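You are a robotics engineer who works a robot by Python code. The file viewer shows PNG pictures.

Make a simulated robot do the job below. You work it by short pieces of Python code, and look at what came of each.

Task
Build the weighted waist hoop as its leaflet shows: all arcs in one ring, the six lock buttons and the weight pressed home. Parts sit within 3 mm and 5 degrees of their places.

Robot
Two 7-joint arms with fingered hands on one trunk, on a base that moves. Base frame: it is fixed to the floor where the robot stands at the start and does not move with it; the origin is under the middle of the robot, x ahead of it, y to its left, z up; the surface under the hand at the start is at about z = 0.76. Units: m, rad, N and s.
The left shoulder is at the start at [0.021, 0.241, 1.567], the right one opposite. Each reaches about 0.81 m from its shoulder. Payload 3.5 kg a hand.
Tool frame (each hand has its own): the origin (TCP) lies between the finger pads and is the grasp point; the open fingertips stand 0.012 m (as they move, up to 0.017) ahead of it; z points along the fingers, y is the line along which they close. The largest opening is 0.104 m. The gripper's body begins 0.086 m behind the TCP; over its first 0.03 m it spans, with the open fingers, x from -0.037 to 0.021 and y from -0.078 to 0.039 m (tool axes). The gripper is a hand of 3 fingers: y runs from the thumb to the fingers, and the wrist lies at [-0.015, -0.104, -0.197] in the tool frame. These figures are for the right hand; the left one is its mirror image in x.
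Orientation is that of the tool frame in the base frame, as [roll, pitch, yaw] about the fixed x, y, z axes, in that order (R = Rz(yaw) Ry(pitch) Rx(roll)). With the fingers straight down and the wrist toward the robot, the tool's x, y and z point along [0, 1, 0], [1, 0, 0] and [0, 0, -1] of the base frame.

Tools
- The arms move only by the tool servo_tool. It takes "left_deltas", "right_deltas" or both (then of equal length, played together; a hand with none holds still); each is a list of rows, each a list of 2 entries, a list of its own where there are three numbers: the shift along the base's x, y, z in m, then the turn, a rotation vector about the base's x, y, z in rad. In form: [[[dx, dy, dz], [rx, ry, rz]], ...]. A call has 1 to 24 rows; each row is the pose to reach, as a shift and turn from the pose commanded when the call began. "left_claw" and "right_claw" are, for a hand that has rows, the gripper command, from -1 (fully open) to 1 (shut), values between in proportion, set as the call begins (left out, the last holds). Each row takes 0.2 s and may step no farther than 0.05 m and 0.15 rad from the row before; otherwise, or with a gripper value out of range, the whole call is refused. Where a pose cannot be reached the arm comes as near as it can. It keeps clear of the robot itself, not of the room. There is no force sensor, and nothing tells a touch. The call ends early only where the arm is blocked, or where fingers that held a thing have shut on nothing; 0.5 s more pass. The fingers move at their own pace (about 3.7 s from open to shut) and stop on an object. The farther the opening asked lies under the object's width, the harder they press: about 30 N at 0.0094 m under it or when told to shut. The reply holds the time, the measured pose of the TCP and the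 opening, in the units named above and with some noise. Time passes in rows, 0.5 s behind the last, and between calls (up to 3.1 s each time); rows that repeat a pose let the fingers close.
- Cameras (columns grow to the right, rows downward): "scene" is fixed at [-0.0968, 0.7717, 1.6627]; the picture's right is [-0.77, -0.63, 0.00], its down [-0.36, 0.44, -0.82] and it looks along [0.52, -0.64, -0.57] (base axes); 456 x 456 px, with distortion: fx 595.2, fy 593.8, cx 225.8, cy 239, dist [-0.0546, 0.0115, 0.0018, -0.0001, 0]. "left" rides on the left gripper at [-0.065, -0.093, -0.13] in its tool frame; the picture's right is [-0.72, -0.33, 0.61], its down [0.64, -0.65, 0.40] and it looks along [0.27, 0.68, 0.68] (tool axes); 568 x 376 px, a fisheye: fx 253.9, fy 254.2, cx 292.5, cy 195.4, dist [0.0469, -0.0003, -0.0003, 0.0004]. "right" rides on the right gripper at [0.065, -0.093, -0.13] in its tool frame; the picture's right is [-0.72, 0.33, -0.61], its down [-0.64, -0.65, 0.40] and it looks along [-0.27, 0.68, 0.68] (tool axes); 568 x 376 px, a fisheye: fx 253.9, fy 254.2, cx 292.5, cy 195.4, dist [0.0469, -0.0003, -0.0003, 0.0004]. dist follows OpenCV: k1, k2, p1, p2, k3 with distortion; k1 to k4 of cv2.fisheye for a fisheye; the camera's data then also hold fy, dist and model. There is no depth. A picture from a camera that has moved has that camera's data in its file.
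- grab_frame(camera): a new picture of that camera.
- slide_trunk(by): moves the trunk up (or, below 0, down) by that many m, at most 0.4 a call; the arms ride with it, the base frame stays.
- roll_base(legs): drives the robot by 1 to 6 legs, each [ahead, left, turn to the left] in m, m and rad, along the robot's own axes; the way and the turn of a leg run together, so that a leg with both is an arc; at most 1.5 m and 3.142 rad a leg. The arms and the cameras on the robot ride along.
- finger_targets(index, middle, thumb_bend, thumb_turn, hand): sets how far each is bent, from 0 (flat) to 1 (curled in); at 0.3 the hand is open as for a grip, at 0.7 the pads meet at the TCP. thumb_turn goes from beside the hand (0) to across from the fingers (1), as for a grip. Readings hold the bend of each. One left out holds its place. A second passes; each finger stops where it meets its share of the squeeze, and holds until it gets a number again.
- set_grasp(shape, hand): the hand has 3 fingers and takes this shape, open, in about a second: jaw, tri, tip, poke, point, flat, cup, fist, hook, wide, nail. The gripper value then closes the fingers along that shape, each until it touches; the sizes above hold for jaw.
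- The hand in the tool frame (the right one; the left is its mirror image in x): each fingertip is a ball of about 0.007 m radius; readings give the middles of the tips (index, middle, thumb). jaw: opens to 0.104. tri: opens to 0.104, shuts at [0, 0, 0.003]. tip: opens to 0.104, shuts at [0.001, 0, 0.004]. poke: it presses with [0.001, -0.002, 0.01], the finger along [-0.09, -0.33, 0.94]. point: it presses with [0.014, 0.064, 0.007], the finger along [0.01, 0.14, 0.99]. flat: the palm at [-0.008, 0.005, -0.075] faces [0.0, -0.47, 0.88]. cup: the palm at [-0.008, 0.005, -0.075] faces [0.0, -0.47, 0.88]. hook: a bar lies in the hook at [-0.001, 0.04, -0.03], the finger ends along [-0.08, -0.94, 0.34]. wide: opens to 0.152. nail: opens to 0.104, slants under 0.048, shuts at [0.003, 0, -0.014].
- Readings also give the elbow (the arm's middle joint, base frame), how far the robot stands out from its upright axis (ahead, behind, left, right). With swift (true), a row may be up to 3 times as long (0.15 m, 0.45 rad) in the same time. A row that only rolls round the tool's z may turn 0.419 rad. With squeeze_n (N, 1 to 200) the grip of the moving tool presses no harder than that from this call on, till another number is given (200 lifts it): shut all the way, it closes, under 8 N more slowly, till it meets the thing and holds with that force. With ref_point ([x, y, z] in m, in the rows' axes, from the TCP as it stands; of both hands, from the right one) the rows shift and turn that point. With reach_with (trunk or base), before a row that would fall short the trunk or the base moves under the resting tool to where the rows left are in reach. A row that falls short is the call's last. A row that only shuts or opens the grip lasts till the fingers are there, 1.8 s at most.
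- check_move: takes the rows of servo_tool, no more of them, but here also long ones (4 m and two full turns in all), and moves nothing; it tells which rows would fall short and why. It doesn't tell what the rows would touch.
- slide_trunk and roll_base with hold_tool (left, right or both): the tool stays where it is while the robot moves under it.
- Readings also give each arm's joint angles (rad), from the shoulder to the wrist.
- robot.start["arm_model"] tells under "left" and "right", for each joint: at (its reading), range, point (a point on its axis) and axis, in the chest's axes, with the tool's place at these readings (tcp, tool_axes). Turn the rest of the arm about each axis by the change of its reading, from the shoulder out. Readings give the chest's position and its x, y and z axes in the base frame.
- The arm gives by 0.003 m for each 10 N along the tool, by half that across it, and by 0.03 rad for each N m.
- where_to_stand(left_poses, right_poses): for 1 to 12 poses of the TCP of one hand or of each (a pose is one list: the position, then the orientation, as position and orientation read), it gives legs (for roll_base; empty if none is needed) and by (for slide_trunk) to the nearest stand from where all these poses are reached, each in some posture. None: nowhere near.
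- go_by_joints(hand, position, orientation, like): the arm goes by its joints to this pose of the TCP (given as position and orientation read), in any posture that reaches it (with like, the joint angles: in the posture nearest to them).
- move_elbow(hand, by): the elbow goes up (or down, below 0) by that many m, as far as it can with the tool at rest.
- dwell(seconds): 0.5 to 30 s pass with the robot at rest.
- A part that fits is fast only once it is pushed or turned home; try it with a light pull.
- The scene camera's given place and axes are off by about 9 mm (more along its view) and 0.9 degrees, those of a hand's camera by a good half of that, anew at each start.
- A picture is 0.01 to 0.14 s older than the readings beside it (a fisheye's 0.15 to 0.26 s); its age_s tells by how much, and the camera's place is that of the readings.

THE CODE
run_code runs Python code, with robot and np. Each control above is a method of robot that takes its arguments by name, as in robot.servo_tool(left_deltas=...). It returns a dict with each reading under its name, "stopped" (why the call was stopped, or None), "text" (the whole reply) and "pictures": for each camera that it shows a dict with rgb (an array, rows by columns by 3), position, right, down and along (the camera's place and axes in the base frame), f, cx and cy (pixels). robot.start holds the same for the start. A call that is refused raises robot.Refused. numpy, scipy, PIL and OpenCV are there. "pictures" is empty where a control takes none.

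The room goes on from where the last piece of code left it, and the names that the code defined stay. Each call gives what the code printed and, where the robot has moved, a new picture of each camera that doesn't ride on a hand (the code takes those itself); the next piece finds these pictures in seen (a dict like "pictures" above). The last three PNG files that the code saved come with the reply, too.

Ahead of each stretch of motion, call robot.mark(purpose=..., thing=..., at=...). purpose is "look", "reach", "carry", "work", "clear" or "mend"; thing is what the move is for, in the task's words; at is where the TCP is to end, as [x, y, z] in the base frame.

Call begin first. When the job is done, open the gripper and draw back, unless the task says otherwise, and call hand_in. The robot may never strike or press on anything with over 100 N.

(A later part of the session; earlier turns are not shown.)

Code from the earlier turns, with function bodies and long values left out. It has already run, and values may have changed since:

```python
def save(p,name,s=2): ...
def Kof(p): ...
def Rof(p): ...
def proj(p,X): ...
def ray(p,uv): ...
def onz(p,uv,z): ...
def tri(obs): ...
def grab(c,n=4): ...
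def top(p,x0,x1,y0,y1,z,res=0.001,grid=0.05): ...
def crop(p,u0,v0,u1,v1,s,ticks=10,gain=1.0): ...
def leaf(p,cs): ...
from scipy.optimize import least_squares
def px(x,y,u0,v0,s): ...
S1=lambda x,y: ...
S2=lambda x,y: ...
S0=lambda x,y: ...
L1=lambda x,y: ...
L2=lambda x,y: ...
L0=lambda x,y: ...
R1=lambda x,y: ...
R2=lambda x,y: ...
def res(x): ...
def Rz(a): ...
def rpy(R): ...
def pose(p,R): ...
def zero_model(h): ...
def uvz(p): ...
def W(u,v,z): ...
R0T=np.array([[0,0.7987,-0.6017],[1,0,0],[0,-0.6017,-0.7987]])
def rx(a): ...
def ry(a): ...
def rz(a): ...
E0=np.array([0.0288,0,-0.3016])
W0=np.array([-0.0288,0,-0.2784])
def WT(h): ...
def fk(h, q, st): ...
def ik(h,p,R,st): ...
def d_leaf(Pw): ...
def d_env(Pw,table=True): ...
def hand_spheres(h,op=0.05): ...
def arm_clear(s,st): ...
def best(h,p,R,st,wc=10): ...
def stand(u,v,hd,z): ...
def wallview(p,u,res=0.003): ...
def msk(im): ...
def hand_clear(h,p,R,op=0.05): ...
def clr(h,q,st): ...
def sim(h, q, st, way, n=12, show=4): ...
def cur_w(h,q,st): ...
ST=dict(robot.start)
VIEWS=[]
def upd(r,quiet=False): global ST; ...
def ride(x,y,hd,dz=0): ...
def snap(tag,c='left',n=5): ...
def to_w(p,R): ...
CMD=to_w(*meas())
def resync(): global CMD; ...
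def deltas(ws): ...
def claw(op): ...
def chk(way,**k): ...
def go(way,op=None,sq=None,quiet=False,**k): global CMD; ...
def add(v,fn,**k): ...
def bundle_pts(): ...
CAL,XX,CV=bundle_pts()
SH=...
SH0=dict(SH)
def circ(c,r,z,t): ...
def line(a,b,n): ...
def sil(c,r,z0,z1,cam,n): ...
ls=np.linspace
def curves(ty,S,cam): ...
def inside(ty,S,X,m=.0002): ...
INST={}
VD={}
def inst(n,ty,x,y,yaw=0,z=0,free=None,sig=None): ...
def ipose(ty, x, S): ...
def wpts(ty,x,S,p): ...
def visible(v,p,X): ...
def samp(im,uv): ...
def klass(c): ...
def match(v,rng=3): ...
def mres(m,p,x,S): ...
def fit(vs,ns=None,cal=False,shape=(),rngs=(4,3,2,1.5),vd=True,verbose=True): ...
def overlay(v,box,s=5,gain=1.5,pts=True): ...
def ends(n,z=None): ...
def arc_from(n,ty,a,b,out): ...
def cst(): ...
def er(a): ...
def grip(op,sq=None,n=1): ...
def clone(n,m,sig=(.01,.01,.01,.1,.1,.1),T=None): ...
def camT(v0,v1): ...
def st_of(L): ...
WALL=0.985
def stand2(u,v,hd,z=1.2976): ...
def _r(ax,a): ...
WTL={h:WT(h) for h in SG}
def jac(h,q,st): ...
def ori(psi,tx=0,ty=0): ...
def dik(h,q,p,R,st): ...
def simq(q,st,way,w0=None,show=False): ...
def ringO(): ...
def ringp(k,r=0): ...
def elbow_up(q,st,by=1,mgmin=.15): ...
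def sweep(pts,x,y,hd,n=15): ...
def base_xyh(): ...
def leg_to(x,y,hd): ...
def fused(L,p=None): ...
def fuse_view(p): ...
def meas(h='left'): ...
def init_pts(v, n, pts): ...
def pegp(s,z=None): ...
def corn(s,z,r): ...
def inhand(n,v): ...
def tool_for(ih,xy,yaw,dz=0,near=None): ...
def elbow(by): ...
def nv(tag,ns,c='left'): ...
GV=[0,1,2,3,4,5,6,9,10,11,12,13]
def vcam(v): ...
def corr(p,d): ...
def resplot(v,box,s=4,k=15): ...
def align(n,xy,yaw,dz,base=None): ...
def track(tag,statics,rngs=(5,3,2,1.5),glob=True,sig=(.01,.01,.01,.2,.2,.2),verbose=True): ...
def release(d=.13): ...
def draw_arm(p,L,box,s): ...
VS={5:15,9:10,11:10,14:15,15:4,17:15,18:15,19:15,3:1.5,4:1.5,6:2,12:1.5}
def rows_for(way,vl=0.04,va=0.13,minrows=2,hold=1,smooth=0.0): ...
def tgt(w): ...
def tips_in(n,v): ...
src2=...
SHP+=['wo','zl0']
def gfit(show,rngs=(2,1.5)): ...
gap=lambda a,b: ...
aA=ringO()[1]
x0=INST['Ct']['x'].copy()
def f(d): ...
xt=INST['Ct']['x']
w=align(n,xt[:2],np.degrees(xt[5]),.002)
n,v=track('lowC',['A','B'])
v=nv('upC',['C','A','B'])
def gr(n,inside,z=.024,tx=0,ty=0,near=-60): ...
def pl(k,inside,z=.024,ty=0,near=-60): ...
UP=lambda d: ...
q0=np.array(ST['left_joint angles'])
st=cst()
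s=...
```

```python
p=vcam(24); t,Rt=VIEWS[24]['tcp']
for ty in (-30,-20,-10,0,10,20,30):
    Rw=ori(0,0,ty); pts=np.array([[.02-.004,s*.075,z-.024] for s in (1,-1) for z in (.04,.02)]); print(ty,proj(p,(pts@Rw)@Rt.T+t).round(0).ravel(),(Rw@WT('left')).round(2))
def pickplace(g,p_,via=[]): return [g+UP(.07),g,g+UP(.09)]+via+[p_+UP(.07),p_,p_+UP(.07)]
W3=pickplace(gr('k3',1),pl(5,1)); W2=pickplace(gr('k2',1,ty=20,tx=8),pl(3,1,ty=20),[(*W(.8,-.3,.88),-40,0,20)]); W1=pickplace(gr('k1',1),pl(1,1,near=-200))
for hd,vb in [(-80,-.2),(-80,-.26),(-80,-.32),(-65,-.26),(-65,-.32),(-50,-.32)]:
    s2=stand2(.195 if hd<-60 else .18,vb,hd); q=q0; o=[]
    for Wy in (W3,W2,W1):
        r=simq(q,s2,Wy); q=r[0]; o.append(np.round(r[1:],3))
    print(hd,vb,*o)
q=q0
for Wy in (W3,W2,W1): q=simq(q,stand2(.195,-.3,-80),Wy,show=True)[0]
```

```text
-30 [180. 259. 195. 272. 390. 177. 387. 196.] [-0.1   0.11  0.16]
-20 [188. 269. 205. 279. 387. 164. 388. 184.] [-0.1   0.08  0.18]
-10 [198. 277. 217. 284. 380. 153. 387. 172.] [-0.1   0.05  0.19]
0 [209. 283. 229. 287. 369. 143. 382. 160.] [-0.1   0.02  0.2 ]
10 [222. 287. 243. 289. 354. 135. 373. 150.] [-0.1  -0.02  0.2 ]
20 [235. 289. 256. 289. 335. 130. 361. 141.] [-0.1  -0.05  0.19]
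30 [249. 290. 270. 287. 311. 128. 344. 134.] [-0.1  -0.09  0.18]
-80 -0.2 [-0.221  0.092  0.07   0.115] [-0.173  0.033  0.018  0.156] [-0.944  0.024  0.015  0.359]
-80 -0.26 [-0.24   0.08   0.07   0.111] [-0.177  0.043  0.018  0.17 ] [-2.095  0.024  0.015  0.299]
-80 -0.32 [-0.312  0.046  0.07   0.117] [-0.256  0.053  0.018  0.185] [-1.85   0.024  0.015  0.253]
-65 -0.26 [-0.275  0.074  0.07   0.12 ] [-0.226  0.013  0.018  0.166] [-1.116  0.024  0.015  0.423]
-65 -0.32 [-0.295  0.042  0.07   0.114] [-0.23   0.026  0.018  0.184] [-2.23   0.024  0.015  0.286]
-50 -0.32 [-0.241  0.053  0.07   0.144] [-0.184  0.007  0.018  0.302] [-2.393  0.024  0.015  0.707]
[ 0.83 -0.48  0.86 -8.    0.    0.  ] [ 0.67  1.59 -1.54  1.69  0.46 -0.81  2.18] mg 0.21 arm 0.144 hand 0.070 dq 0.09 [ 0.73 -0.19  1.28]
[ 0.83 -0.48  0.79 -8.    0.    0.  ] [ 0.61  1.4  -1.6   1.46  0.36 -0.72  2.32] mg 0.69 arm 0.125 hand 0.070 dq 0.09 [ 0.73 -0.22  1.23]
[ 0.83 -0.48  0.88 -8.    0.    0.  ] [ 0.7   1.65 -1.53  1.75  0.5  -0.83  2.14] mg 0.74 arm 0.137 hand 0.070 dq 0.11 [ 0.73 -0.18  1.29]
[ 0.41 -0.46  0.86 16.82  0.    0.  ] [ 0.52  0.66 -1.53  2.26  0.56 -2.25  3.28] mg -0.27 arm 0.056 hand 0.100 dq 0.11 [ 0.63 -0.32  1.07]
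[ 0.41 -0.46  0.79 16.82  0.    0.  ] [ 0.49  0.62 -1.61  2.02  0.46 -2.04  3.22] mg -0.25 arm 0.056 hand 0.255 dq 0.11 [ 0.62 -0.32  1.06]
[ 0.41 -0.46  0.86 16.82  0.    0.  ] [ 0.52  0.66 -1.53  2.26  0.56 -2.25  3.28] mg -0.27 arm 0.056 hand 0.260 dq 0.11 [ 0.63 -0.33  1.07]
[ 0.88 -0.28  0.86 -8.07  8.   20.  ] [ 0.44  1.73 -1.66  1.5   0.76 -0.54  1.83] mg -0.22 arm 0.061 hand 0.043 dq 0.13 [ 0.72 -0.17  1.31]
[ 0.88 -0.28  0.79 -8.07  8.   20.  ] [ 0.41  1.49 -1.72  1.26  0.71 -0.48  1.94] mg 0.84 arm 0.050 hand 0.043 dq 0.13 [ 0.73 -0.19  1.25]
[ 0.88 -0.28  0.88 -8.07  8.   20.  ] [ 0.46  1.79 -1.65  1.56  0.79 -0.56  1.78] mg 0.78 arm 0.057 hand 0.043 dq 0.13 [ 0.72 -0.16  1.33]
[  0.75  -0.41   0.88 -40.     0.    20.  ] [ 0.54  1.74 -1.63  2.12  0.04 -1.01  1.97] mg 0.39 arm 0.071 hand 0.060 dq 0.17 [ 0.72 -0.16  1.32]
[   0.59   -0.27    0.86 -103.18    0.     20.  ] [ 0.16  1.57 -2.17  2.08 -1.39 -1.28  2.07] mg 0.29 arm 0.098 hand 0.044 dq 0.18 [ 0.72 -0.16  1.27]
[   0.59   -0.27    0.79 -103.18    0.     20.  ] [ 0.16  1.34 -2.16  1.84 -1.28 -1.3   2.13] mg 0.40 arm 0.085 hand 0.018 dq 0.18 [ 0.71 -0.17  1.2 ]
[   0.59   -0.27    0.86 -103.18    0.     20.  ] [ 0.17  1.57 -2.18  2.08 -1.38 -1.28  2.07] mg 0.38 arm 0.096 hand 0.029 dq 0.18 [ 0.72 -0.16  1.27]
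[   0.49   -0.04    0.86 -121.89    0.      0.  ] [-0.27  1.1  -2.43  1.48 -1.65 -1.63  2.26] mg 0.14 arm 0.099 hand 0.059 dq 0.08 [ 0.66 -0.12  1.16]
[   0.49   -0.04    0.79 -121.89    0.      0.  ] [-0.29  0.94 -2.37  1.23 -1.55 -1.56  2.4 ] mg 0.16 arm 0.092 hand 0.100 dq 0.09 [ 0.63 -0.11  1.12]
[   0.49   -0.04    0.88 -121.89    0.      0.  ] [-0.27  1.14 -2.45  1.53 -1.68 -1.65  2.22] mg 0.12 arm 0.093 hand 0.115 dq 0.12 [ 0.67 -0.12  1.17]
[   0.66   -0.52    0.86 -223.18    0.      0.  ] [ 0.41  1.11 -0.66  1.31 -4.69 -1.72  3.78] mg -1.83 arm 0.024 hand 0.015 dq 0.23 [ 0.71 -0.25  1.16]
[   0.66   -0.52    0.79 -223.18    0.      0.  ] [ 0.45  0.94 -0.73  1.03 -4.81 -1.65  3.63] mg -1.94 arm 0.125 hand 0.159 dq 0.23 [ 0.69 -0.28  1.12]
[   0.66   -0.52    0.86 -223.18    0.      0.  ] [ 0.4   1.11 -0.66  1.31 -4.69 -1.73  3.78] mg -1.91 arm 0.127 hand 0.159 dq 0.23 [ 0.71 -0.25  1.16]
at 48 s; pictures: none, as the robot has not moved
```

```python
def pickplace(g,p_,via=[]): return [g+UP(.06),g,g+UP(.08)]+via+[p_+UP(.045),p_,p_+UP(.05)]
W3=pickplace(gr('k3',1),pl(5,1),[(.55,-.44,.86,5,0,0)]); W2=pickplace(gr('k2',1,ty=20,tx=0),pl(3,1,ty=20),[(*W(.8,-.3,.88),-40,0,20)])
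W2=[(*W(.8,-.3,.87),-8,0,20)]+W2
g=gr('k1',1); W1=[(.5,-.2,.87,-110,0,10),g+UP(.06),g,g+UP(.08)]
for hd,vb in [(-80,-.05),(-80,-.08),(-80,-.14),(-80,-.2),(-65,-.14),(-65,-.2),(-65,-.26),(-50,-.26),(-50,-.32)]:
  for by in (-.05,.001,.05):
    s2=stand2(.195 if hd<-60 else .18,vb,hd); q=elbow_up(q0,s2,by); o=[]
    for Wy in (W3,W2,W1):
        r=simq(q,s2,Wy); q=r[0]; o.append(np.round(r[1:4],3))
    print(hd,vb,by,*o)
for vb in (-.08,-.14):
  for w in (pl(5,1)+UP(.045),gr('k2',1,ty=20),gr('k3',1)):
    s2=stand2(.195,vb,-80); s=ik('left',w[:3],ori(*w[3:]),s2); print(vb,w)
    for i in np.where((s['mg']>.1)&(np.round(s['phi'])%20==0)&(np.abs(s['Q'][:,4])<1.5)&(s['Q'][:,2]<1))[0]: print('   ',round(s['phi'][i]),s['Q'][i].round(2),arm_clear(s,s2)[i].round(3))
```

```text
-80 -0.05 -0.05 [-0.116  0.052  0.07 ] [-0.116 -0.03   0.018] [0.041 0.104 0.062]
-80 -0.05 0.001 [-0.009  0.07   0.07 ] [ 0.002 -0.011  0.018] [0.041 0.098 0.062]
-80 -0.05 0.05 [0.087 0.083 0.07 ] [ 0.15  -0.001  0.018] [-0.059  0.091  0.062]
-80 -0.08 -0.05 [-0.171  0.047  0.07 ] [-0.165 -0.024  0.018] [0.046 0.106 0.062]
-80 -0.08 0.001 [-0.053  0.065  0.07 ] [-0.036 -0.006  0.018] [0.046 0.097 0.062]
-80 -0.08 0.05 [0.004 0.085 0.07 ] [0.07  0.005 0.018] [-0.104  0.088  0.062]
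-80 -0.14 -0.05 [-0.248  0.045  0.07 ] [-0.232 -0.008  0.018] [0.096 0.109 0.062]
-80 -0.14 0.001 [-0.116  0.074  0.07 ] [-0.088  0.007  0.018] [0.096 0.095 0.062]
-80 -0.14 0.05 [-0.149  0.098  0.07 ] [-0.075  0.014  0.018] [-0.199  0.081  0.062]
-80 -0.2 -0.05 [-0.292  0.054  0.07 ] [-0.265  0.01   0.018] [0.194 0.109 0.062]
-80 -0.2 0.001 [-0.155  0.094  0.07 ] [-0.116  0.018  0.018] [0.194 0.09  0.062]
-80 -0.2 0.05 [-0.29   0.114  0.07 ] [-0.209  0.022  0.018] [-0.244  0.067  0.062]
-65 -0.14 -0.05 [-0.155  0.056  0.07 ] [-0.149 -0.035  0.018] [0.07  0.109 0.062]
-65 -0.14 0.001 [-0.088  0.069  0.07 ] [-0.071 -0.019  0.018] [0.07  0.109 0.062]
-65 -0.14 0.05 [0.057 0.083 0.07 ] [ 0.079 -0.006  0.018] [-0.217  0.109  0.062]
-65 -0.2 -0.05 [-0.231  0.051  0.07 ] [-0.216 -0.026  0.018] [0.118 0.109 0.062]
-65 -0.2 0.001 [-0.162  0.066  0.07 ] [-0.135 -0.009  0.018] [0.118 0.109 0.062]
-65 -0.2 0.05 [-0.023  0.088  0.07 ] [0.018 0.002 0.018] [-0.168  0.109  0.062]
-65 -0.26 -0.05 [-0.272  0.055  0.07 ] [-0.247 -0.013  0.018] [0.214 0.109 0.062]
-65 -0.26 0.001 [-0.208  0.076  0.07 ] [-0.17   0.002  0.018] [0.214 0.109 0.062]
-65 -0.26 0.05 [-0.131  0.078  0.07 ] [-0.051  0.012  0.018] [-0.261  0.109  0.062]
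-50 -0.26 -0.05 [-0.17   0.074  0.07 ] [-0.148 -0.012  0.018] [0.064 0.109 0.062]
-50 -0.26 0.001 [-0.141  0.088  0.07 ] [-0.105 -0.009  0.018] [-0.071  0.109  0.062]
-50 -0.26 0.05 [-0.018  0.088  0.07 ] [ 0.022 -0.001  0.018] [-0.353  0.109  0.062]
-50 -0.32 -0.05 [-0.193  0.053  0.07 ] [-0.164 -0.004  0.018] [0.112 0.109 0.062]
-50 -0.32 0.001 [-0.176  0.053  0.07 ] [-0.131 -0.     0.018] [0.098 0.109 0.062]
-50 -0.32 0.05 [-0.069  0.053  0.07 ] [-0.018  0.008  0.018] [0.041 0.109 0.062]
-0.08 [ 0.4091 -0.4589  0.8308 16.8229  0.      0.    ]
-0.08 [ 0.8773 -0.2756  0.7858 -8.0748  0.     20.    ]
    0 [ 0.25  0.26  0.78  1.21 -0.56 -1.09  0.49] -0.002
    20 [ 0.13  0.41  0.53  1.21 -0.36 -1.18  0.69] -0.018
    40 [ 0.05  0.58  0.28  1.21 -0.15 -1.23  0.9 ] -0.03
    60 [ 0.01  0.77  0.    1.21  0.06 -1.24  1.12] -0.037
    80 [ 0.06  0.96 -0.33  1.21  0.27 -1.21  1.34] -0.041
    100 [ 0.26  1.12 -0.79  1.21  0.47 -1.13  1.54] -0.025
    120 [ 0.7   1.2  -1.49  1.21  0.66 -1.02  1.74] -0.007
    140 [ 1.17  1.15 -2.22  1.21  0.84 -0.88  1.92] 0.01
-0.08 [ 0.8265 -0.4787  0.7858 -7.9964  0.      0.    ]
    -20 [ 0.63  0.17  0.74  0.86 -0.7  -0.88  0.77] 0.114
    0 [ 0.55  0.29  0.44  0.86 -0.48 -0.97  0.93] 0.094
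    20 [ 0.5   0.42  0.14  0.86 -0.25 -1.02  1.1 ] 0.074
    40 [ 0.51  0.56 -0.19  0.86 -0.03 -1.04  1.27] 0.058
    60 [ 0.57  0.69 -0.54  0.86  0.2  -1.03  1.44] 0.049
    80 [ 0.7   0.8  -0.95  0.86  0.42 -0.98  1.61] 0.051
    100 [ 0.89  0.85 -1.41  0.86  0.65 -0.91  1.77] 0.065
    120 [ 1.1   0.84 -1.89  0.86  0.86 -0.8   1.92] 0.087
    140 [ 1.27  0.77 -2.33  0.86  1.09 -0.68  2.04] 0.109
-0.14 [ 0.4091 -0.4589  0.8308 16.8229  0.      0.    ]
-0.14 [ 0.8773 -0.2756  0.7858 -8.0748  0.     20.    ]
    0 [ 0.16  0.23  0.93  1.31 -0.48 -1.04  0.34] 0.011
    20 [ 0.01  0.37  0.7   1.31 -0.32 -1.12  0.57] -0.007
    40 [-0.12  0.54  0.47  1.31 -0.14 -1.17  0.8 ] -0.021
    60 [-0.2   0.73  0.24  1.31  0.04 -1.19  1.04] -0.03
    80 [-0.23  0.93 -0.02  1.31  0.22 -1.16  1.28] -0.035
    100 [-0.16  1.13 -0.38  1.31  0.39 -1.09  1.51] -0.024
    120 [ 0.22  1.29 -1.01  1.31  0.54 -0.99  1.74] -0.005
    140 [ 0.99  1.3  -2.04  1.31  0.68 -0.87  1.96] 0.013
-0.14 [ 0.8265 -0.4787  0.7858 -7.9964  0.      0.    ]
    -20 [ 0.48  0.12  0.86  1.13 -0.57 -0.92  0.56] 0.125
    0 [ 0.37  0.25  0.58  1.13 -0.39 -1.01  0.77] 0.105
    20 [ 0.28  0.41  0.3   1.13 -0.21 -1.07  0.98] 0.077
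    40 [ 0.25  0.59  0.02  1.13 -0.02 -1.09  1.2 ] 0.056
    60 [ 0.28  0.77 -0.3   1.13  0.17 -1.08  1.42] 0.042
    80 [ 0.41  0.92 -0.7   1.13  0.35 -1.03  1.63] 0.042
    100 [ 0.67  1.03 -1.21  1.13  0.53 -0.94  1.84] 0.062
    120 [ 1.02  1.04 -1.81  1.13  0.69 -0.83  2.04] 0.092
    140 [ 1.31  0.95 -2.35  1.13  0.84 -0.7   2.24] 0.12
at 48 s; pictures: none, as the robot has not moved
```

```python
out=[]
for hd,vb in [(-80,-.08),(-80,-.14),(-80,-.2),(-80,-.26),(-90,-.14),(-90,-.2),(-70,-.2),(-70,-.26)]:
    s2=stand2(.195,vb,hd)
    for ty3 in (-15,-25):
        W3=pickplace(gr('k3',1,ty=ty3),pl(5,1,ty=ty3),[(.55,-.44,.86,5,0,ty3)]); r3=simq(q0,s2,W3)
        W2=[(*W(.8,-.3,.87),-8,8,20)]+pickplace(gr('k2',1,ty=20,tx=8),pl(3,1,ty=20),[(*W(.8,-.3,.87),-40,0,20)]); r2=simq(r3[0],s2,W2)
        o=[]
        for ty1 in (-15,0,15):
            g=gr('k1',1,ty=ty1); r1=simq(r2[0],s2,[(.5,-.2,.85,-110,0,10),g+UP(.05),g,g+UP(.06)]); o.append(r1[1])
        print(hd,vb,ty3,np.round(r3[1:4],3),np.round(r2[1:4],3),np.round(o,2))
```

```text
-80 -0.08 -15 [-0.071  0.035  0.07 ] [-0.037  0.008  0.018] [0.12 0.12 0.12]
-80 -0.08 -25 [-0.069  0.01   0.07 ] [-0.032  0.007  0.018] [0.12 0.12 0.12]
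-80 -0.14 -15 [-0.145  0.047  0.07 ] [-0.098  0.02   0.018] [0.16 0.16 0.16]
-80 -0.14 -25 [-0.147  0.024  0.07 ] [-0.097  0.019  0.018] [0.16 0.16 0.16]
-80 -0.2 -15 [-0.198  0.064  0.07 ] [-0.137  0.033  0.018] [0.26 0.26 0.26]
-80 -0.2 -25 [-0.219  0.043  0.07 ] [-0.14   0.033  0.018] [0.26 0.26 0.26]
-80 -0.26 -15 [-0.257  0.035  0.07 ] [-0.187  0.043  0.018] [0.21 0.23 0.27]
-80 -0.26 -25 [-0.32   0.009  0.07 ] [-0.229  0.04   0.018] [0.24 0.26 0.3 ]
-90 -0.14 -15 [-0.26   0.075  0.07 ] [-0.188  0.04   0.018] [0.23 0.23 0.23]
-90 -0.14 -25 [-0.338  0.053  0.07 ] [-0.256  0.039  0.018] [0.23 0.23 0.23]
-90 -0.2 -15 [-0.389  0.077  0.07 ] [-0.318  0.05   0.018] [0.18 0.22 0.19]
-90 -0.2 -25 [-0.451  0.047  0.07 ] [-0.377  0.05   0.018] [0.21 0.25 0.2 ]
-70 -0.2 -15 [-0.173  0.042  0.07 ] [-0.126  0.011  0.018] [0.18 0.2  0.2 ]
-70 -0.2 -25 [-0.15   0.019  0.07 ] [-0.101  0.009  0.018] [0.17 0.2  0.2 ]
-70 -0.26 -15 [-0.214  0.033  0.07 ] [-0.153  0.023  0.018] [0.21 0.31 0.31]
-70 -0.26 -25 [-0.189  0.006  0.07 ] [-0.127  0.022  0.018] [0.2  0.31 0.31]
at 48 s; pictures: none, as the robot has not moved
```

```python
def plan3(ty3=0,ty1=0):
    W3=pickplace(gr('k3',1,ty=ty3),pl(1,1,ty=ty3,near=-200),[(.72,-.53,.865,-120,0,ty3)])
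    W1=[(.52,-.35,.86,-250,0,ty1)]+pickplace(gr('k1',0,ty=ty1,near=-300),pl(5,0,ty=ty1,near=-160))
    W2=[(.62,-.45,.87,-90,0,10),(*W(.8,-.3,.87),-8,8,20)]+pickplace(gr('k2',1,ty=20,tx=8),pl(3,1,ty=20),[(*W(.8,-.3,.87),-40,0,20)])
    return W3,W1,W2
for hd,vb in [(-80,-.26),(-80,-.33),(-90,-.26),(-90,-.33),(-70,-.33),(-100,-.26)]:
  for z in (1.2976,1.35):
    s2=stand2(.195,vb,hd,z); q=q0; o=[]
    for Wy in plan3():
        r=simq(q,s2,Wy); q=r[0]; o.append(np.round(r[1:],3))
    print(hd,vb,z,*o)
q=q0
for Wy in plan3(): q=simq(q,stand2(.195,-.3,-80),Wy,show=True)[0]
p=grab('right',2); save(crop(p,0,0,568,376,1.5,gain=1.6,ticks=50),'a.png',1)
print(uvz(onz(vcam(12),[L0(812,190),L0(822,92),L0(590,222),L0(535,232)],0)),uvz(np.array(ST['right_position'])),uvz(np.array(ST['right_elbow'])))
```

```text
-80 -0.26 1.2976 [0.216 0.072 0.07  0.238] [-0.323  0.079  0.093  0.196] [-2.298  0.037  0.018  0.54 ]
-80 -0.26 1.35 [-0.051  0.072  0.07   0.551] [-0.263  0.099  0.093  0.239] [-0.798  0.014  0.018  0.175]
-80 -0.33 1.2976 [-1.52   0.072  0.07   0.836] [-3.592  0.085  0.093  0.297] [-5.604  0.053  0.018  0.924]
-80 -0.33 1.35 [-1.307  0.072  0.07   0.341] [-3.432  0.121  0.093  0.292] [-4.176  0.021  0.018  0.443]
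-90 -0.26 1.2976 [-1.391  0.072  0.07   0.483] [-3.487  0.077  0.093  0.34 ] [-5.824  0.059  0.018  0.721]
-90 -0.26 1.35 [-1.189  0.072  0.07   0.255] [-3.334  0.119  0.093  0.323] [-4.281  0.012  0.018  0.374]
-90 -0.33 1.2976 [-1.353  0.072  0.07   0.208] [-3.695  0.104  0.093  0.526] [-6.541  0.061  0.018  0.852]
-90 -0.33 1.35 [-1.221  0.072  0.07   0.159] [-3.472  0.125  0.093  0.304] [-3.892  0.034  0.018  0.331]
-70 -0.33 1.2976 [0.228 0.072 0.07  0.964] [0.096 0.087 0.093 0.217] [0.285 0.035 0.018 0.538]
-70 -0.33 1.35 [0.117 0.072 0.07  0.293] [-0.268  0.113  0.093  0.231] [-1.244  0.012  0.018  0.339]
-100 -0.26 1.2976 [-1.166  0.072  0.07   0.166] [-4.489  0.103  0.093  0.767] [-6.662  0.061  0.018  0.479]
-100 -0.26 1.35 [-1.017  0.072  0.07   0.161] [-3.387  0.125  0.093  0.378] [-3.848  0.031  0.018  0.245]
[ 0.83 -0.48  0.85 -8.    0.    0.  ] [ 0.66  1.57 -1.55  1.66  0.45 -0.8   2.2 ] mg 0.21 arm 0.144 hand 0.070 dq 0.09 [ 0.73 -0.19  1.27]
[ 0.83 -0.48  0.79 -8.    0.    0.  ] [ 0.6   1.4  -1.59  1.46  0.36 -0.73  2.32] mg 0.69 arm 0.125 hand 0.070 dq 0.09 [ 0.73 -0.22  1.23]
[ 0.83 -0.48  0.87 -8.    0.    0.  ] [ 0.69  1.62 -1.54  1.72  0.48 -0.82  2.16] mg 0.73 arm 0.136 hand 0.070 dq 0.10 [ 0.73 -0.18  1.29]
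[   0.72   -0.53    0.86 -120.      0.      0.  ] [ 2.44  1.83 -2.96  1.46 -0.91  0.7   1.69] mg -0.39 arm 0.095 hand 0.076 dq 0.61 [ 0.71 -0.15  1.22]
[   0.66   -0.52    0.83 -223.18    0.      0.  ] [ 3.53  2.11 -3.77  1.22 -1.63  1.72  0.59] mg -1.20 arm 0.072 hand 0.112 dq 0.61 [ 0.7  -0.26  1.14]
[   0.66   -0.52    0.79 -223.18    0.      0.  ] [ 3.57  2.22 -3.81  1.03 -1.7   1.67  0.48] mg -1.25 arm 0.125 hand 0.159 dq 0.61 [ 0.68 -0.28  1.12]
[   0.66   -0.52    0.84 -223.18    0.      0.  ] [ 3.52  2.1  -3.76  1.24 -1.62  1.73  0.6 ] mg -1.22 arm 0.124 hand 0.159 dq 0.61 [ 0.7  -0.26  1.15]
[   0.52   -0.35    0.86 -250.      0.      0.  ] [ 2.98  1.74 -3.86  2.23 -1.81  1.36  0.9 ] mg -1.29 arm 0.114 hand 0.145 dq 0.17 [ 0.72 -0.18  1.22]
[   0.49   -0.04    0.85 -301.89    0.      0.  ] [ 2.34  1.94 -4.47  2.16 -3.29  1.35  0.95] mg -1.90 arm 0.136 hand 0.113 dq 0.17 [ 0.67 -0.09  1.2 ]
[   0.49   -0.04    0.79 -301.89    0.      0.  ] [ 2.43  2.06 -4.44  1.95 -3.22  1.26  0.86] mg -1.89 arm 0.121 hand 0.093 dq 0.17 [ 0.64 -0.08  1.17]
[   0.49   -0.04    0.87 -301.89    0.      0.  ] [ 2.31  1.9  -4.48  2.22 -3.33  1.38  0.98] mg -1.91 arm 0.127 hand 0.106 dq 0.17 [ 0.67 -0.09  1.21]
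[   0.41   -0.46    0.83 -163.18    0.      0.  ] [ 2.85  1.93 -3.76  2.2  -1.97  0.61  2.23] mg -1.86 arm 0.100 hand 0.115 dq 0.17 [ 0.69 -0.16  1.17]
[   0.41   -0.46    0.79 -163.18    0.      0.  ] [ 2.9   2.05 -3.82  2.03 -1.94  0.6   2.09] mg -1.26 arm 0.082 hand 0.203 dq 0.17 [ 0.68 -0.16  1.14]
[   0.41   -0.46    0.84 -163.18    0.      0.  ] [ 2.85  1.92 -3.75  2.21 -1.97  0.61  2.25] mg -1.22 arm 0.091 hand 0.211 dq 0.17 [ 0.7  -0.16  1.18]
[  0.62  -0.45   0.87 -90.     0.    10.  ] [ 1.97  2.37 -2.65  2.23 -2.64  0.49  3.31] mg -1.13 arm 0.121 hand 0.129 dq 0.32 [ 0.59 -0.02  1.21]
[ 0.75 -0.41  0.87 -8.    8.   20.  ] [ 2.76  2.66 -2.59  1.94 -3.12  1.68  3.95] mg -0.95 arm 0.117 hand 0.133 dq 0.32 [ 0.56 -0.13  1.05]
[ 0.88 -0.28  0.85 -8.07  8.   20.  ] [ 2.6   2.54 -2.28  1.47 -2.87  1.21  3.68] mg -0.92 arm 0.015 hand 0.043 dq 0.32 [ 0.58 -0.09  1.09]
[ 0.88 -0.28  0.79 -8.07  8.   20.  ] [ 2.7   2.56 -2.38  1.26 -2.94  1.04  3.7 ] mg -0.70 arm 0.005 hand 0.043 dq 0.32 [ 0.58 -0.12  1.08]
[ 0.88 -0.28  0.87 -8.07  8.   20.  ] [ 2.56  2.53 -2.24  1.53 -2.84  1.26  3.67] mg -0.69 arm 0.006 hand 0.043 dq 0.32 [ 0.58 -0.09  1.1 ]
[  0.75  -0.41   0.87 -40.     0.    20.  ] [ 2.45  2.71 -2.53  2.09 -3.04  1.12  3.62] mg -0.67 arm 0.034 hand 0.060 dq 0.32 [ 0.52 -0.06  1.09]
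[   0.59   -0.27    0.83 -103.18    0.     20.  ] [ 1.64  2.68 -2.77  2.   -3.08 -0.19  3.14] mg -0.56 arm 0.089 hand 0.035 dq 0.32 [0.49 0.03 1.27]
[   0.59   -0.27    0.79 -103.18    0.     20.  ] [ 1.8   2.67 -2.86  1.84 -3.1  -0.21  3.12] mg -0.30 arm 0.085 hand 0.018 dq 0.32 [0.49 0.02 1.23]
[   0.59   -0.27    0.84 -103.18    0.     20.  ] [ 1.63  2.68 -2.76  2.02 -3.08 -0.19  3.14] mg -0.25 arm 0.097 hand 0.029 dq 0.32 [0.49 0.03 1.27]
[[-0.4948 -0.499   0.    ]
 [-0.9579 -0.5043  0.    ]
 [-0.5284 -1.3832  0.    ]
 [-0.5461 -1.7221  0.    ]] [-0.1098 -0.3683  0.7902] [-0.2514 -0.0371  1.1082]
at 48 s; pictures: a.png
```

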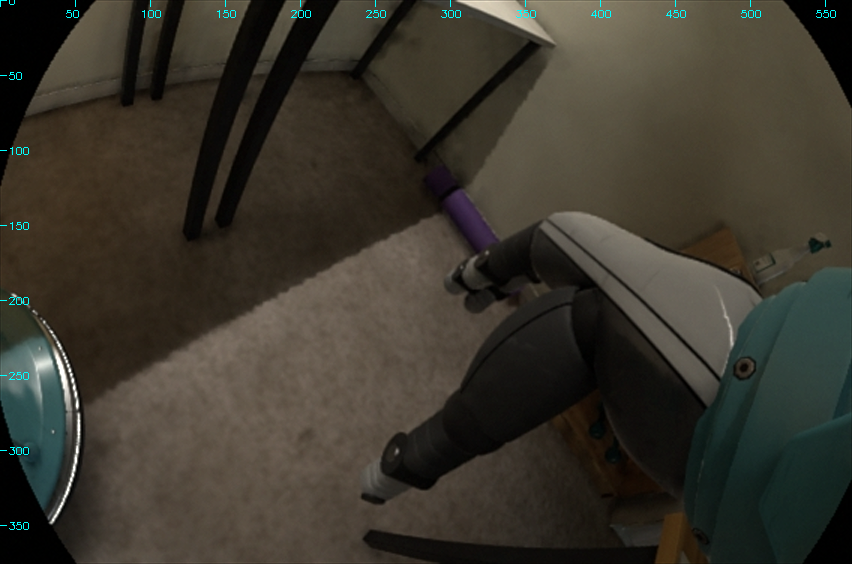

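```python
def fkv(Q,st):
    Rb=rz(st[2])@ry(st[4]); S=np.array([st[0],st[1],st[3]])+Rb@np.array([0.02,0.2405,0])
    R3=Rb@ry(-Q[...,0])@rx(Q[...,1])@rz(Q[...,2]); E=S+R3@E0; R4=R3@ry(-Q[...,3]); Wp=E+R4@W0
    R=R4@rz(Q[...,4])@ry(-Q[...,5])@rz(Q[...,6])@R0T; return Wp-R@WTL['left'],R,S,E,Wp
def held_pts(kind,ty=0):
    if kind is None: return np.array([[0,.04,.012],[0,-.04,.012]])
    if kind=='small': return np.array([[0,.02,.015],[0,-.02,.015]])
    s=1 if kind=='in' else -1
    P_=np.array([[.02*s,y,-.004] for y in (.089,-.089)]+[[x,y,-.024] for y in (.06,-.06) for x in (.027*s,-.005*s)]+[[-.02*s,0,-.024]]); return P_@ori(0,0,ty)
def edge(qa,Qb,st,hp,n=13,zmin=.822):
    t=ls(0,1,n)[None,:,None]; Q=qa+(Qb[:,None]-qa)*t; p,R,S,E,Wp=fkv(Q,st); c,r=hand_spheres('left')
    Hs=p[...,None,:]+np.einsum('...ij,kj->...ki',R,c); Hp=p[...,None,:]+np.einsum('...ij,kj->...ki',R,hp)
    Fo=E[...,None,:]+(Wp-E)[...,None,:]*ls(0,1,5)[:,None]
    cl=np.minimum.reduce([(d_leaf(Hs)-r).min((1,2)),(WALL+.02-uvz(Hs)[...,0]-r).min((1,2)),(d_env(Hp,False)-.005).min((1,2)),(d_env(Fo)-[.065,.05,.045,.045,.05]).min((1,2)),
        (np.linalg.norm(Fo[...,:2]-st[:2],axis=-1)-.19).min((1,2)),(np.linalg.norm(Hs[...,:2]-st[:2],axis=-1)-.15-r).min((1,2))])
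    zl=Hp[...,2].min((1,2)); L=np.linalg.norm(np.diff(p,axis=1),axis=-1).sum(1); tilt=np.degrees(np.arccos(np.clip(-R[...,2,2],-1,1))).max(1)
    cost=np.linalg.norm(Qb-qa,axis=1)+4*L+tilt*.02+np.maximum(0,.03-cl)*300+np.maximum(0,zmin-zl)*500
    return cost,np.c_[cl,zl,L,tilt]
def nodes(w,st,drop,step=2,cmin=.025):
    s=ik('left',w[:3],ori(*w[3:]),st); s2=ik('left',w[:3]-[0,0,drop],ori(*w[3:]),st)
    if s is None or s2 is None: return np.zeros((0,7)),np.zeros(0)
    D=np.abs(s['Q'][:,None]-s2['Q'][None]); j=np.linalg.norm(D,axis=-1).argmin(1); dq=D[np.arange(len(j)),j].max(1)
    mg=np.minimum(s['mg'],s2['mg'][j]); c=np.minimum(arm_clear(s,st),arm_clear(s2,st)[j]); k=np.where((mg>.1)&(c>cmin)&(dq<.5)&(np.round(s['phi']/4)%step==0))[0]
    sv=np.array([np.linalg.svd(jac('left',s2['Q'][j[i]],st)[2]*np.array([3,3,3,1,1,1])[:,None])[1][-1] for i in k])
    return s['Q'][k],np.maximum(0,.4-mg[k])*8+np.maximum(0,.25-sv)*15
def dp(q0,st,seq,show=False):
    Q=q0[None]; C=np.zeros(1); hist=[]
    for w,drop,hp in seq:
        Qn,cn=nodes(np.array(w,float),st,drop)
        if not len(Qn): return 1e3+len(hist),None
        Es=[edge(q,Qn,st,hp) for q in Q]; M=np.array([e[0] for e in Es])+C[:,None]; j=M.argmin(0); C=M.min(0)+cn; hist.append((Qn,j,np.array([Es[a][1][b] for b,a in enumerate(j)]),cn)); Q=Qn
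    i=C.argmin(); tot=C[i]; path=[]
    for Qn,j,inf,cn in hist[::-1]: path.append((Qn[i],inf[i],cn[i])); i=j[i]
    path=path[::-1]
    if show:
        for (w,_,_),(q,inf,cn) in zip(seq,path): print(np.round(w,2),q.round(2),'cl,z,L,tilt',inf.round(3),round(cn,1))
    return tot,[p[0] for p in path]
H_=.075; E_=held_pts(None)
def seq3():
    return [(gr('k3',1)+UP(H_),H_,E_),(pl(1,1)+UP(H_),H_,held_pts('in')),(gr('k1',0)+UP(H_),H_,E_),(pl(5,0)+UP(H_),H_,held_pts('out')),(gr('k2',1,ty=20,tx=8)+UP(H_),H_,E_),((*W(.78,-.3,.87),-50,0,20),0,held_pts('in',20)),(pl(3,1,ty=20)+UP(H_),H_,held_pts('in',20))]
res_=[]
for hd in (-50,-65,-80):
    for vb in (-.2,-.27,-.34):
        for z in (1.2976,1.35):
            c,_=dp(q0,stand2(.19,vb,hd,z),seq3()); res_.append((round(c,1),hd,vb,z))
print(sorted(res_))
b=sorted(res_)[0]; dp(q0,stand2(.19,b[2],b[1],b[3]),seq3(),True);
```

```text
[(np.float64(69.0), -80, -0.27, 1.2976), (np.float64(70.3), -65, -0.34, 1.2976), (np.float64(70.8), -80, -0.34, 1.35), (np.float64(72.2), -80, -0.34, 1.2976), (1000.0, -50, -0.27, 1.35), (1000.0, -50, -0.2, 1.2976), (1000.0, -50, -0.2, 1.35), (1001.0, -80, -0.27, 1.35), (1001.0, -80, -0.2, 1.2976), (1001.0, -80, -0.2, 1.35), (1001.0, -65, -0.34, 1.35), (1001.0, -65, -0.27, 1.2976), (1001.0, -65, -0.27, 1.35), (1001.0, -65, -0.2, 1.2976), (1001.0, -65, -0.2, 1.35), (1001.0, -50, -0.34, 1.2976), (1001.0, -50, -0.34, 1.35), (1001.0, -50, -0.27, 1.2976)]
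[ 0.83 -0.48  0.86 -8.    0.    0.  ] [ 0.07  0.26  0.83  1.66 -0.11 -1.26  0.46] cl,z,L,tilt [ 0.05   0.847  0.733 16.913] 0.0
[   0.66   -0.52    0.86 -223.18    0.      0.  ] [ 0.81  1.12 -1.19  1.2   1.78 -1.62 -2.53] cl,z,L,tilt [ 0.05   0.824  0.456 25.602] 1.7
[ 0.49 -0.04  0.86 58.11  0.    0.  ] [ 2.44  1.87  1.75  2.28 -0.1  -1.42 -2.19] cl,z,L,tilt [  0.029   0.849   2.413 131.388] 1.3
[   0.41   -0.46    0.86 -163.18    0.      0.  ] [-0.41  0.2   0.24  2.24  0.94 -1.72 -1.38] cl,z,L,tilt [  0.054   0.837   2.2   109.939] 1.0
[ 0.88 -0.28  0.86 -8.07  8.   20.  ] [ 0.19  0.3   1.35  1.51 -0.31 -1.28 -0.21] cl,z,L,tilt [ 0.023  0.822  0.576 26.583] 0.0
[  0.73  -0.41   0.87 -50.     0.    20.  ] [-0.37  0.05  0.81  2.12  0.15 -1.14 -0.23] cl,z,L,tilt [ 0.023  0.833  0.208 24.932] 0.1
[   0.59   -0.27    0.86 -103.18    0.     20.  ] [-0.94 -0.24  1.01  2.15 -1.75  1.04  1.39] cl,z,L,tilt [ 0.043  0.837  0.47  63.736] 1.9
at 48 s; pictures: none, as the robot has not moved
```

```python
def qual(w,st,drop=.06,cmin=.025):
    s=ik('left',w[:3]+[0,0,drop],ori(*w[3:]),st); s2=ik('left',w[:3],ori(*w[3:]),st)
    if s is None or s2 is None: return 0
    D=np.abs(s['Q'][:,None]-s2['Q'][None]); j=np.linalg.norm(D,axis=-1).argmin(1); dq=D[np.arange(len(j)),j].max(1); Q=s['Q']
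    mg=np.minimum(s['mg'],s2['mg'][j]); c=np.minimum(arm_clear(s,st),arm_clear(s2,st)[j]); k=(c>cmin)&(dq<.5)&(Q[:,5]<-.2)&(Q[:,2]<1.6)&(Q[:,0]<1.5)
    return mg[k].max() if k.any() else 0
OPS={'k1in':gr('k1',1),'k1out':gr('k1',0),'k2':gr('k2',1,ty=20,tx=8),'k3':gr('k3',1),'ABin':pl(1,1),'ABout':pl(1,0),'BCin20':pl(3,1,ty=20),'CAin':pl(5,1),'CAin20':pl(5,1,ty=20),'CAout':pl(5,0)}
vs_=np.arange(-.4,.08,.06); print(vs_,list(OPS))
for z in (1.2976,1.37):
  for u in (.185,.08):
    for hd in (-20,-35,-50,-65,-80):
        print(z,u,hd,' | '.join(''.join(str(min(9,int(qual(w,stand2(u,vb,hd,z))*10))).replace('0','.') for vb in vs_) for w in OPS.values()))
```

```text
[-0.4  -0.34 -0.28 -0.22 -0.16 -0.1  -0.04  0.02  0.08] ['k1in', 'k1out', 'k2', 'k3', 'ABin', 'ABout', 'BCin20', 'CAin', 'CAin20', 'CAout']
1.2976 0.185 -20 787655567 | 322221... | ......... | ......... | ......... | 753...... | 76677753. | .21...... | 21....... | 8641.....
1.2976 0.185 -35 334443445 | 211122221 | ......... | 4........ | ......... | 8975..... | 554456775 | ..11..... | 121...... | 67752....
1.2976 0.185 -50 222333223 | 211.11333 | 5553..... | 8751..... | ......... | 678972... | 543334578 | 11..1.... | .112..... | 456874...
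1.2976 0.185 -65 342543222 | 4311..123 | 777643... | 99974.... | 22....... | 4567984.. | 643223356 | 121..1... | ...12.... | 2346885..
1.2976 0.185 -80 .45651121 | 64311..12 | 7889655.. | 7899861.. | 2321..... | 44457885. | 551322234 | 1122..11. | 11..121.. | 22345796.
1.2976 0.08 -20 368899987 | 643322111 | ......... | ......... | ......... | ......... | 8888751.. | 332...... | 31....... | 63.......
1.2976 0.08 -35 566877778 | 4433221.. | ......... | ......... | ......... | 64....... | 98889975. | 3232..... | 332...... | 8862.....
1.2976 0.08 -50 333455556 | 4322221.. | ......... | ......... | ......... | 9864..... | 676677897 | 32223.... | 2333..... | 78984....
1.2976 0.08 -65 122334444 | 442212222 | ......... | 31....... | ......... | 889861... | 566555679 | 2222231.. | 11233.... | 567896...
1.2976 0.08 -80 .12333444 | 653111123 | ......... | 5541..... | ......... | 7789973.. | 445555567 | 11221122. | 111234... | 35568961.
1.37 0.185 -20 479888887 | 6554321.1 | ......... | ......... | ......... | 3........ | 9999863.. | 221...... | 21....... | 64.......
1.37 0.185 -35 455766678 | 4444332.. | ......... | ......... | ......... | 863...... | 87778975. | 2121..... | 22....... | 8862.....
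1.37 0.185 -50 234445556 | 322333221 | ......... | 3........ | ......... | 8985..... | 676667886 | 3222..... | 122...... | 67974....
1.37 0.185 -65 .34455545 | 654333443 | 1331..... | 664...... | ......... | 778962... | 676555679 | 43221.... | 2.12..... | 567884...
1.37 0.185 -80 ..4566544 | 675433344 | 144441... | 77753.... | 12....... | 5678973.. | 566555567 | 332211... | 21.12.... | 4556885..
1.37 0.08 -20 ..356654. | 76543322. | ......... | ......... | ......... | ......... | 2332..... | 43....... | 2........ | .........
1.37 0.08 -35 .36789987 | 665433222 | ......... | ......... | ......... | ......... | 677765... | 443...... | 33....... | 63.......
1.37 0.08 -50 .35568889 | 445443221 | ......... | ......... | ......... | 53....... | 78999874. | 4433..... | 333...... | 9862.....
1.37 0.08 -65 ..4445677 | 543343221 | ......... | ......... | ......... | 8763..... | 666688986 | 44333.... | 2234..... | 88974....
1.37 0.08 -80 ..2344445 | 676544432 | ......... | ......... | ......... | 79874.... | 544577889 | 443323... | 22234.... | 578985...
at 48 s; pictures: none, as the robot has not moved
```

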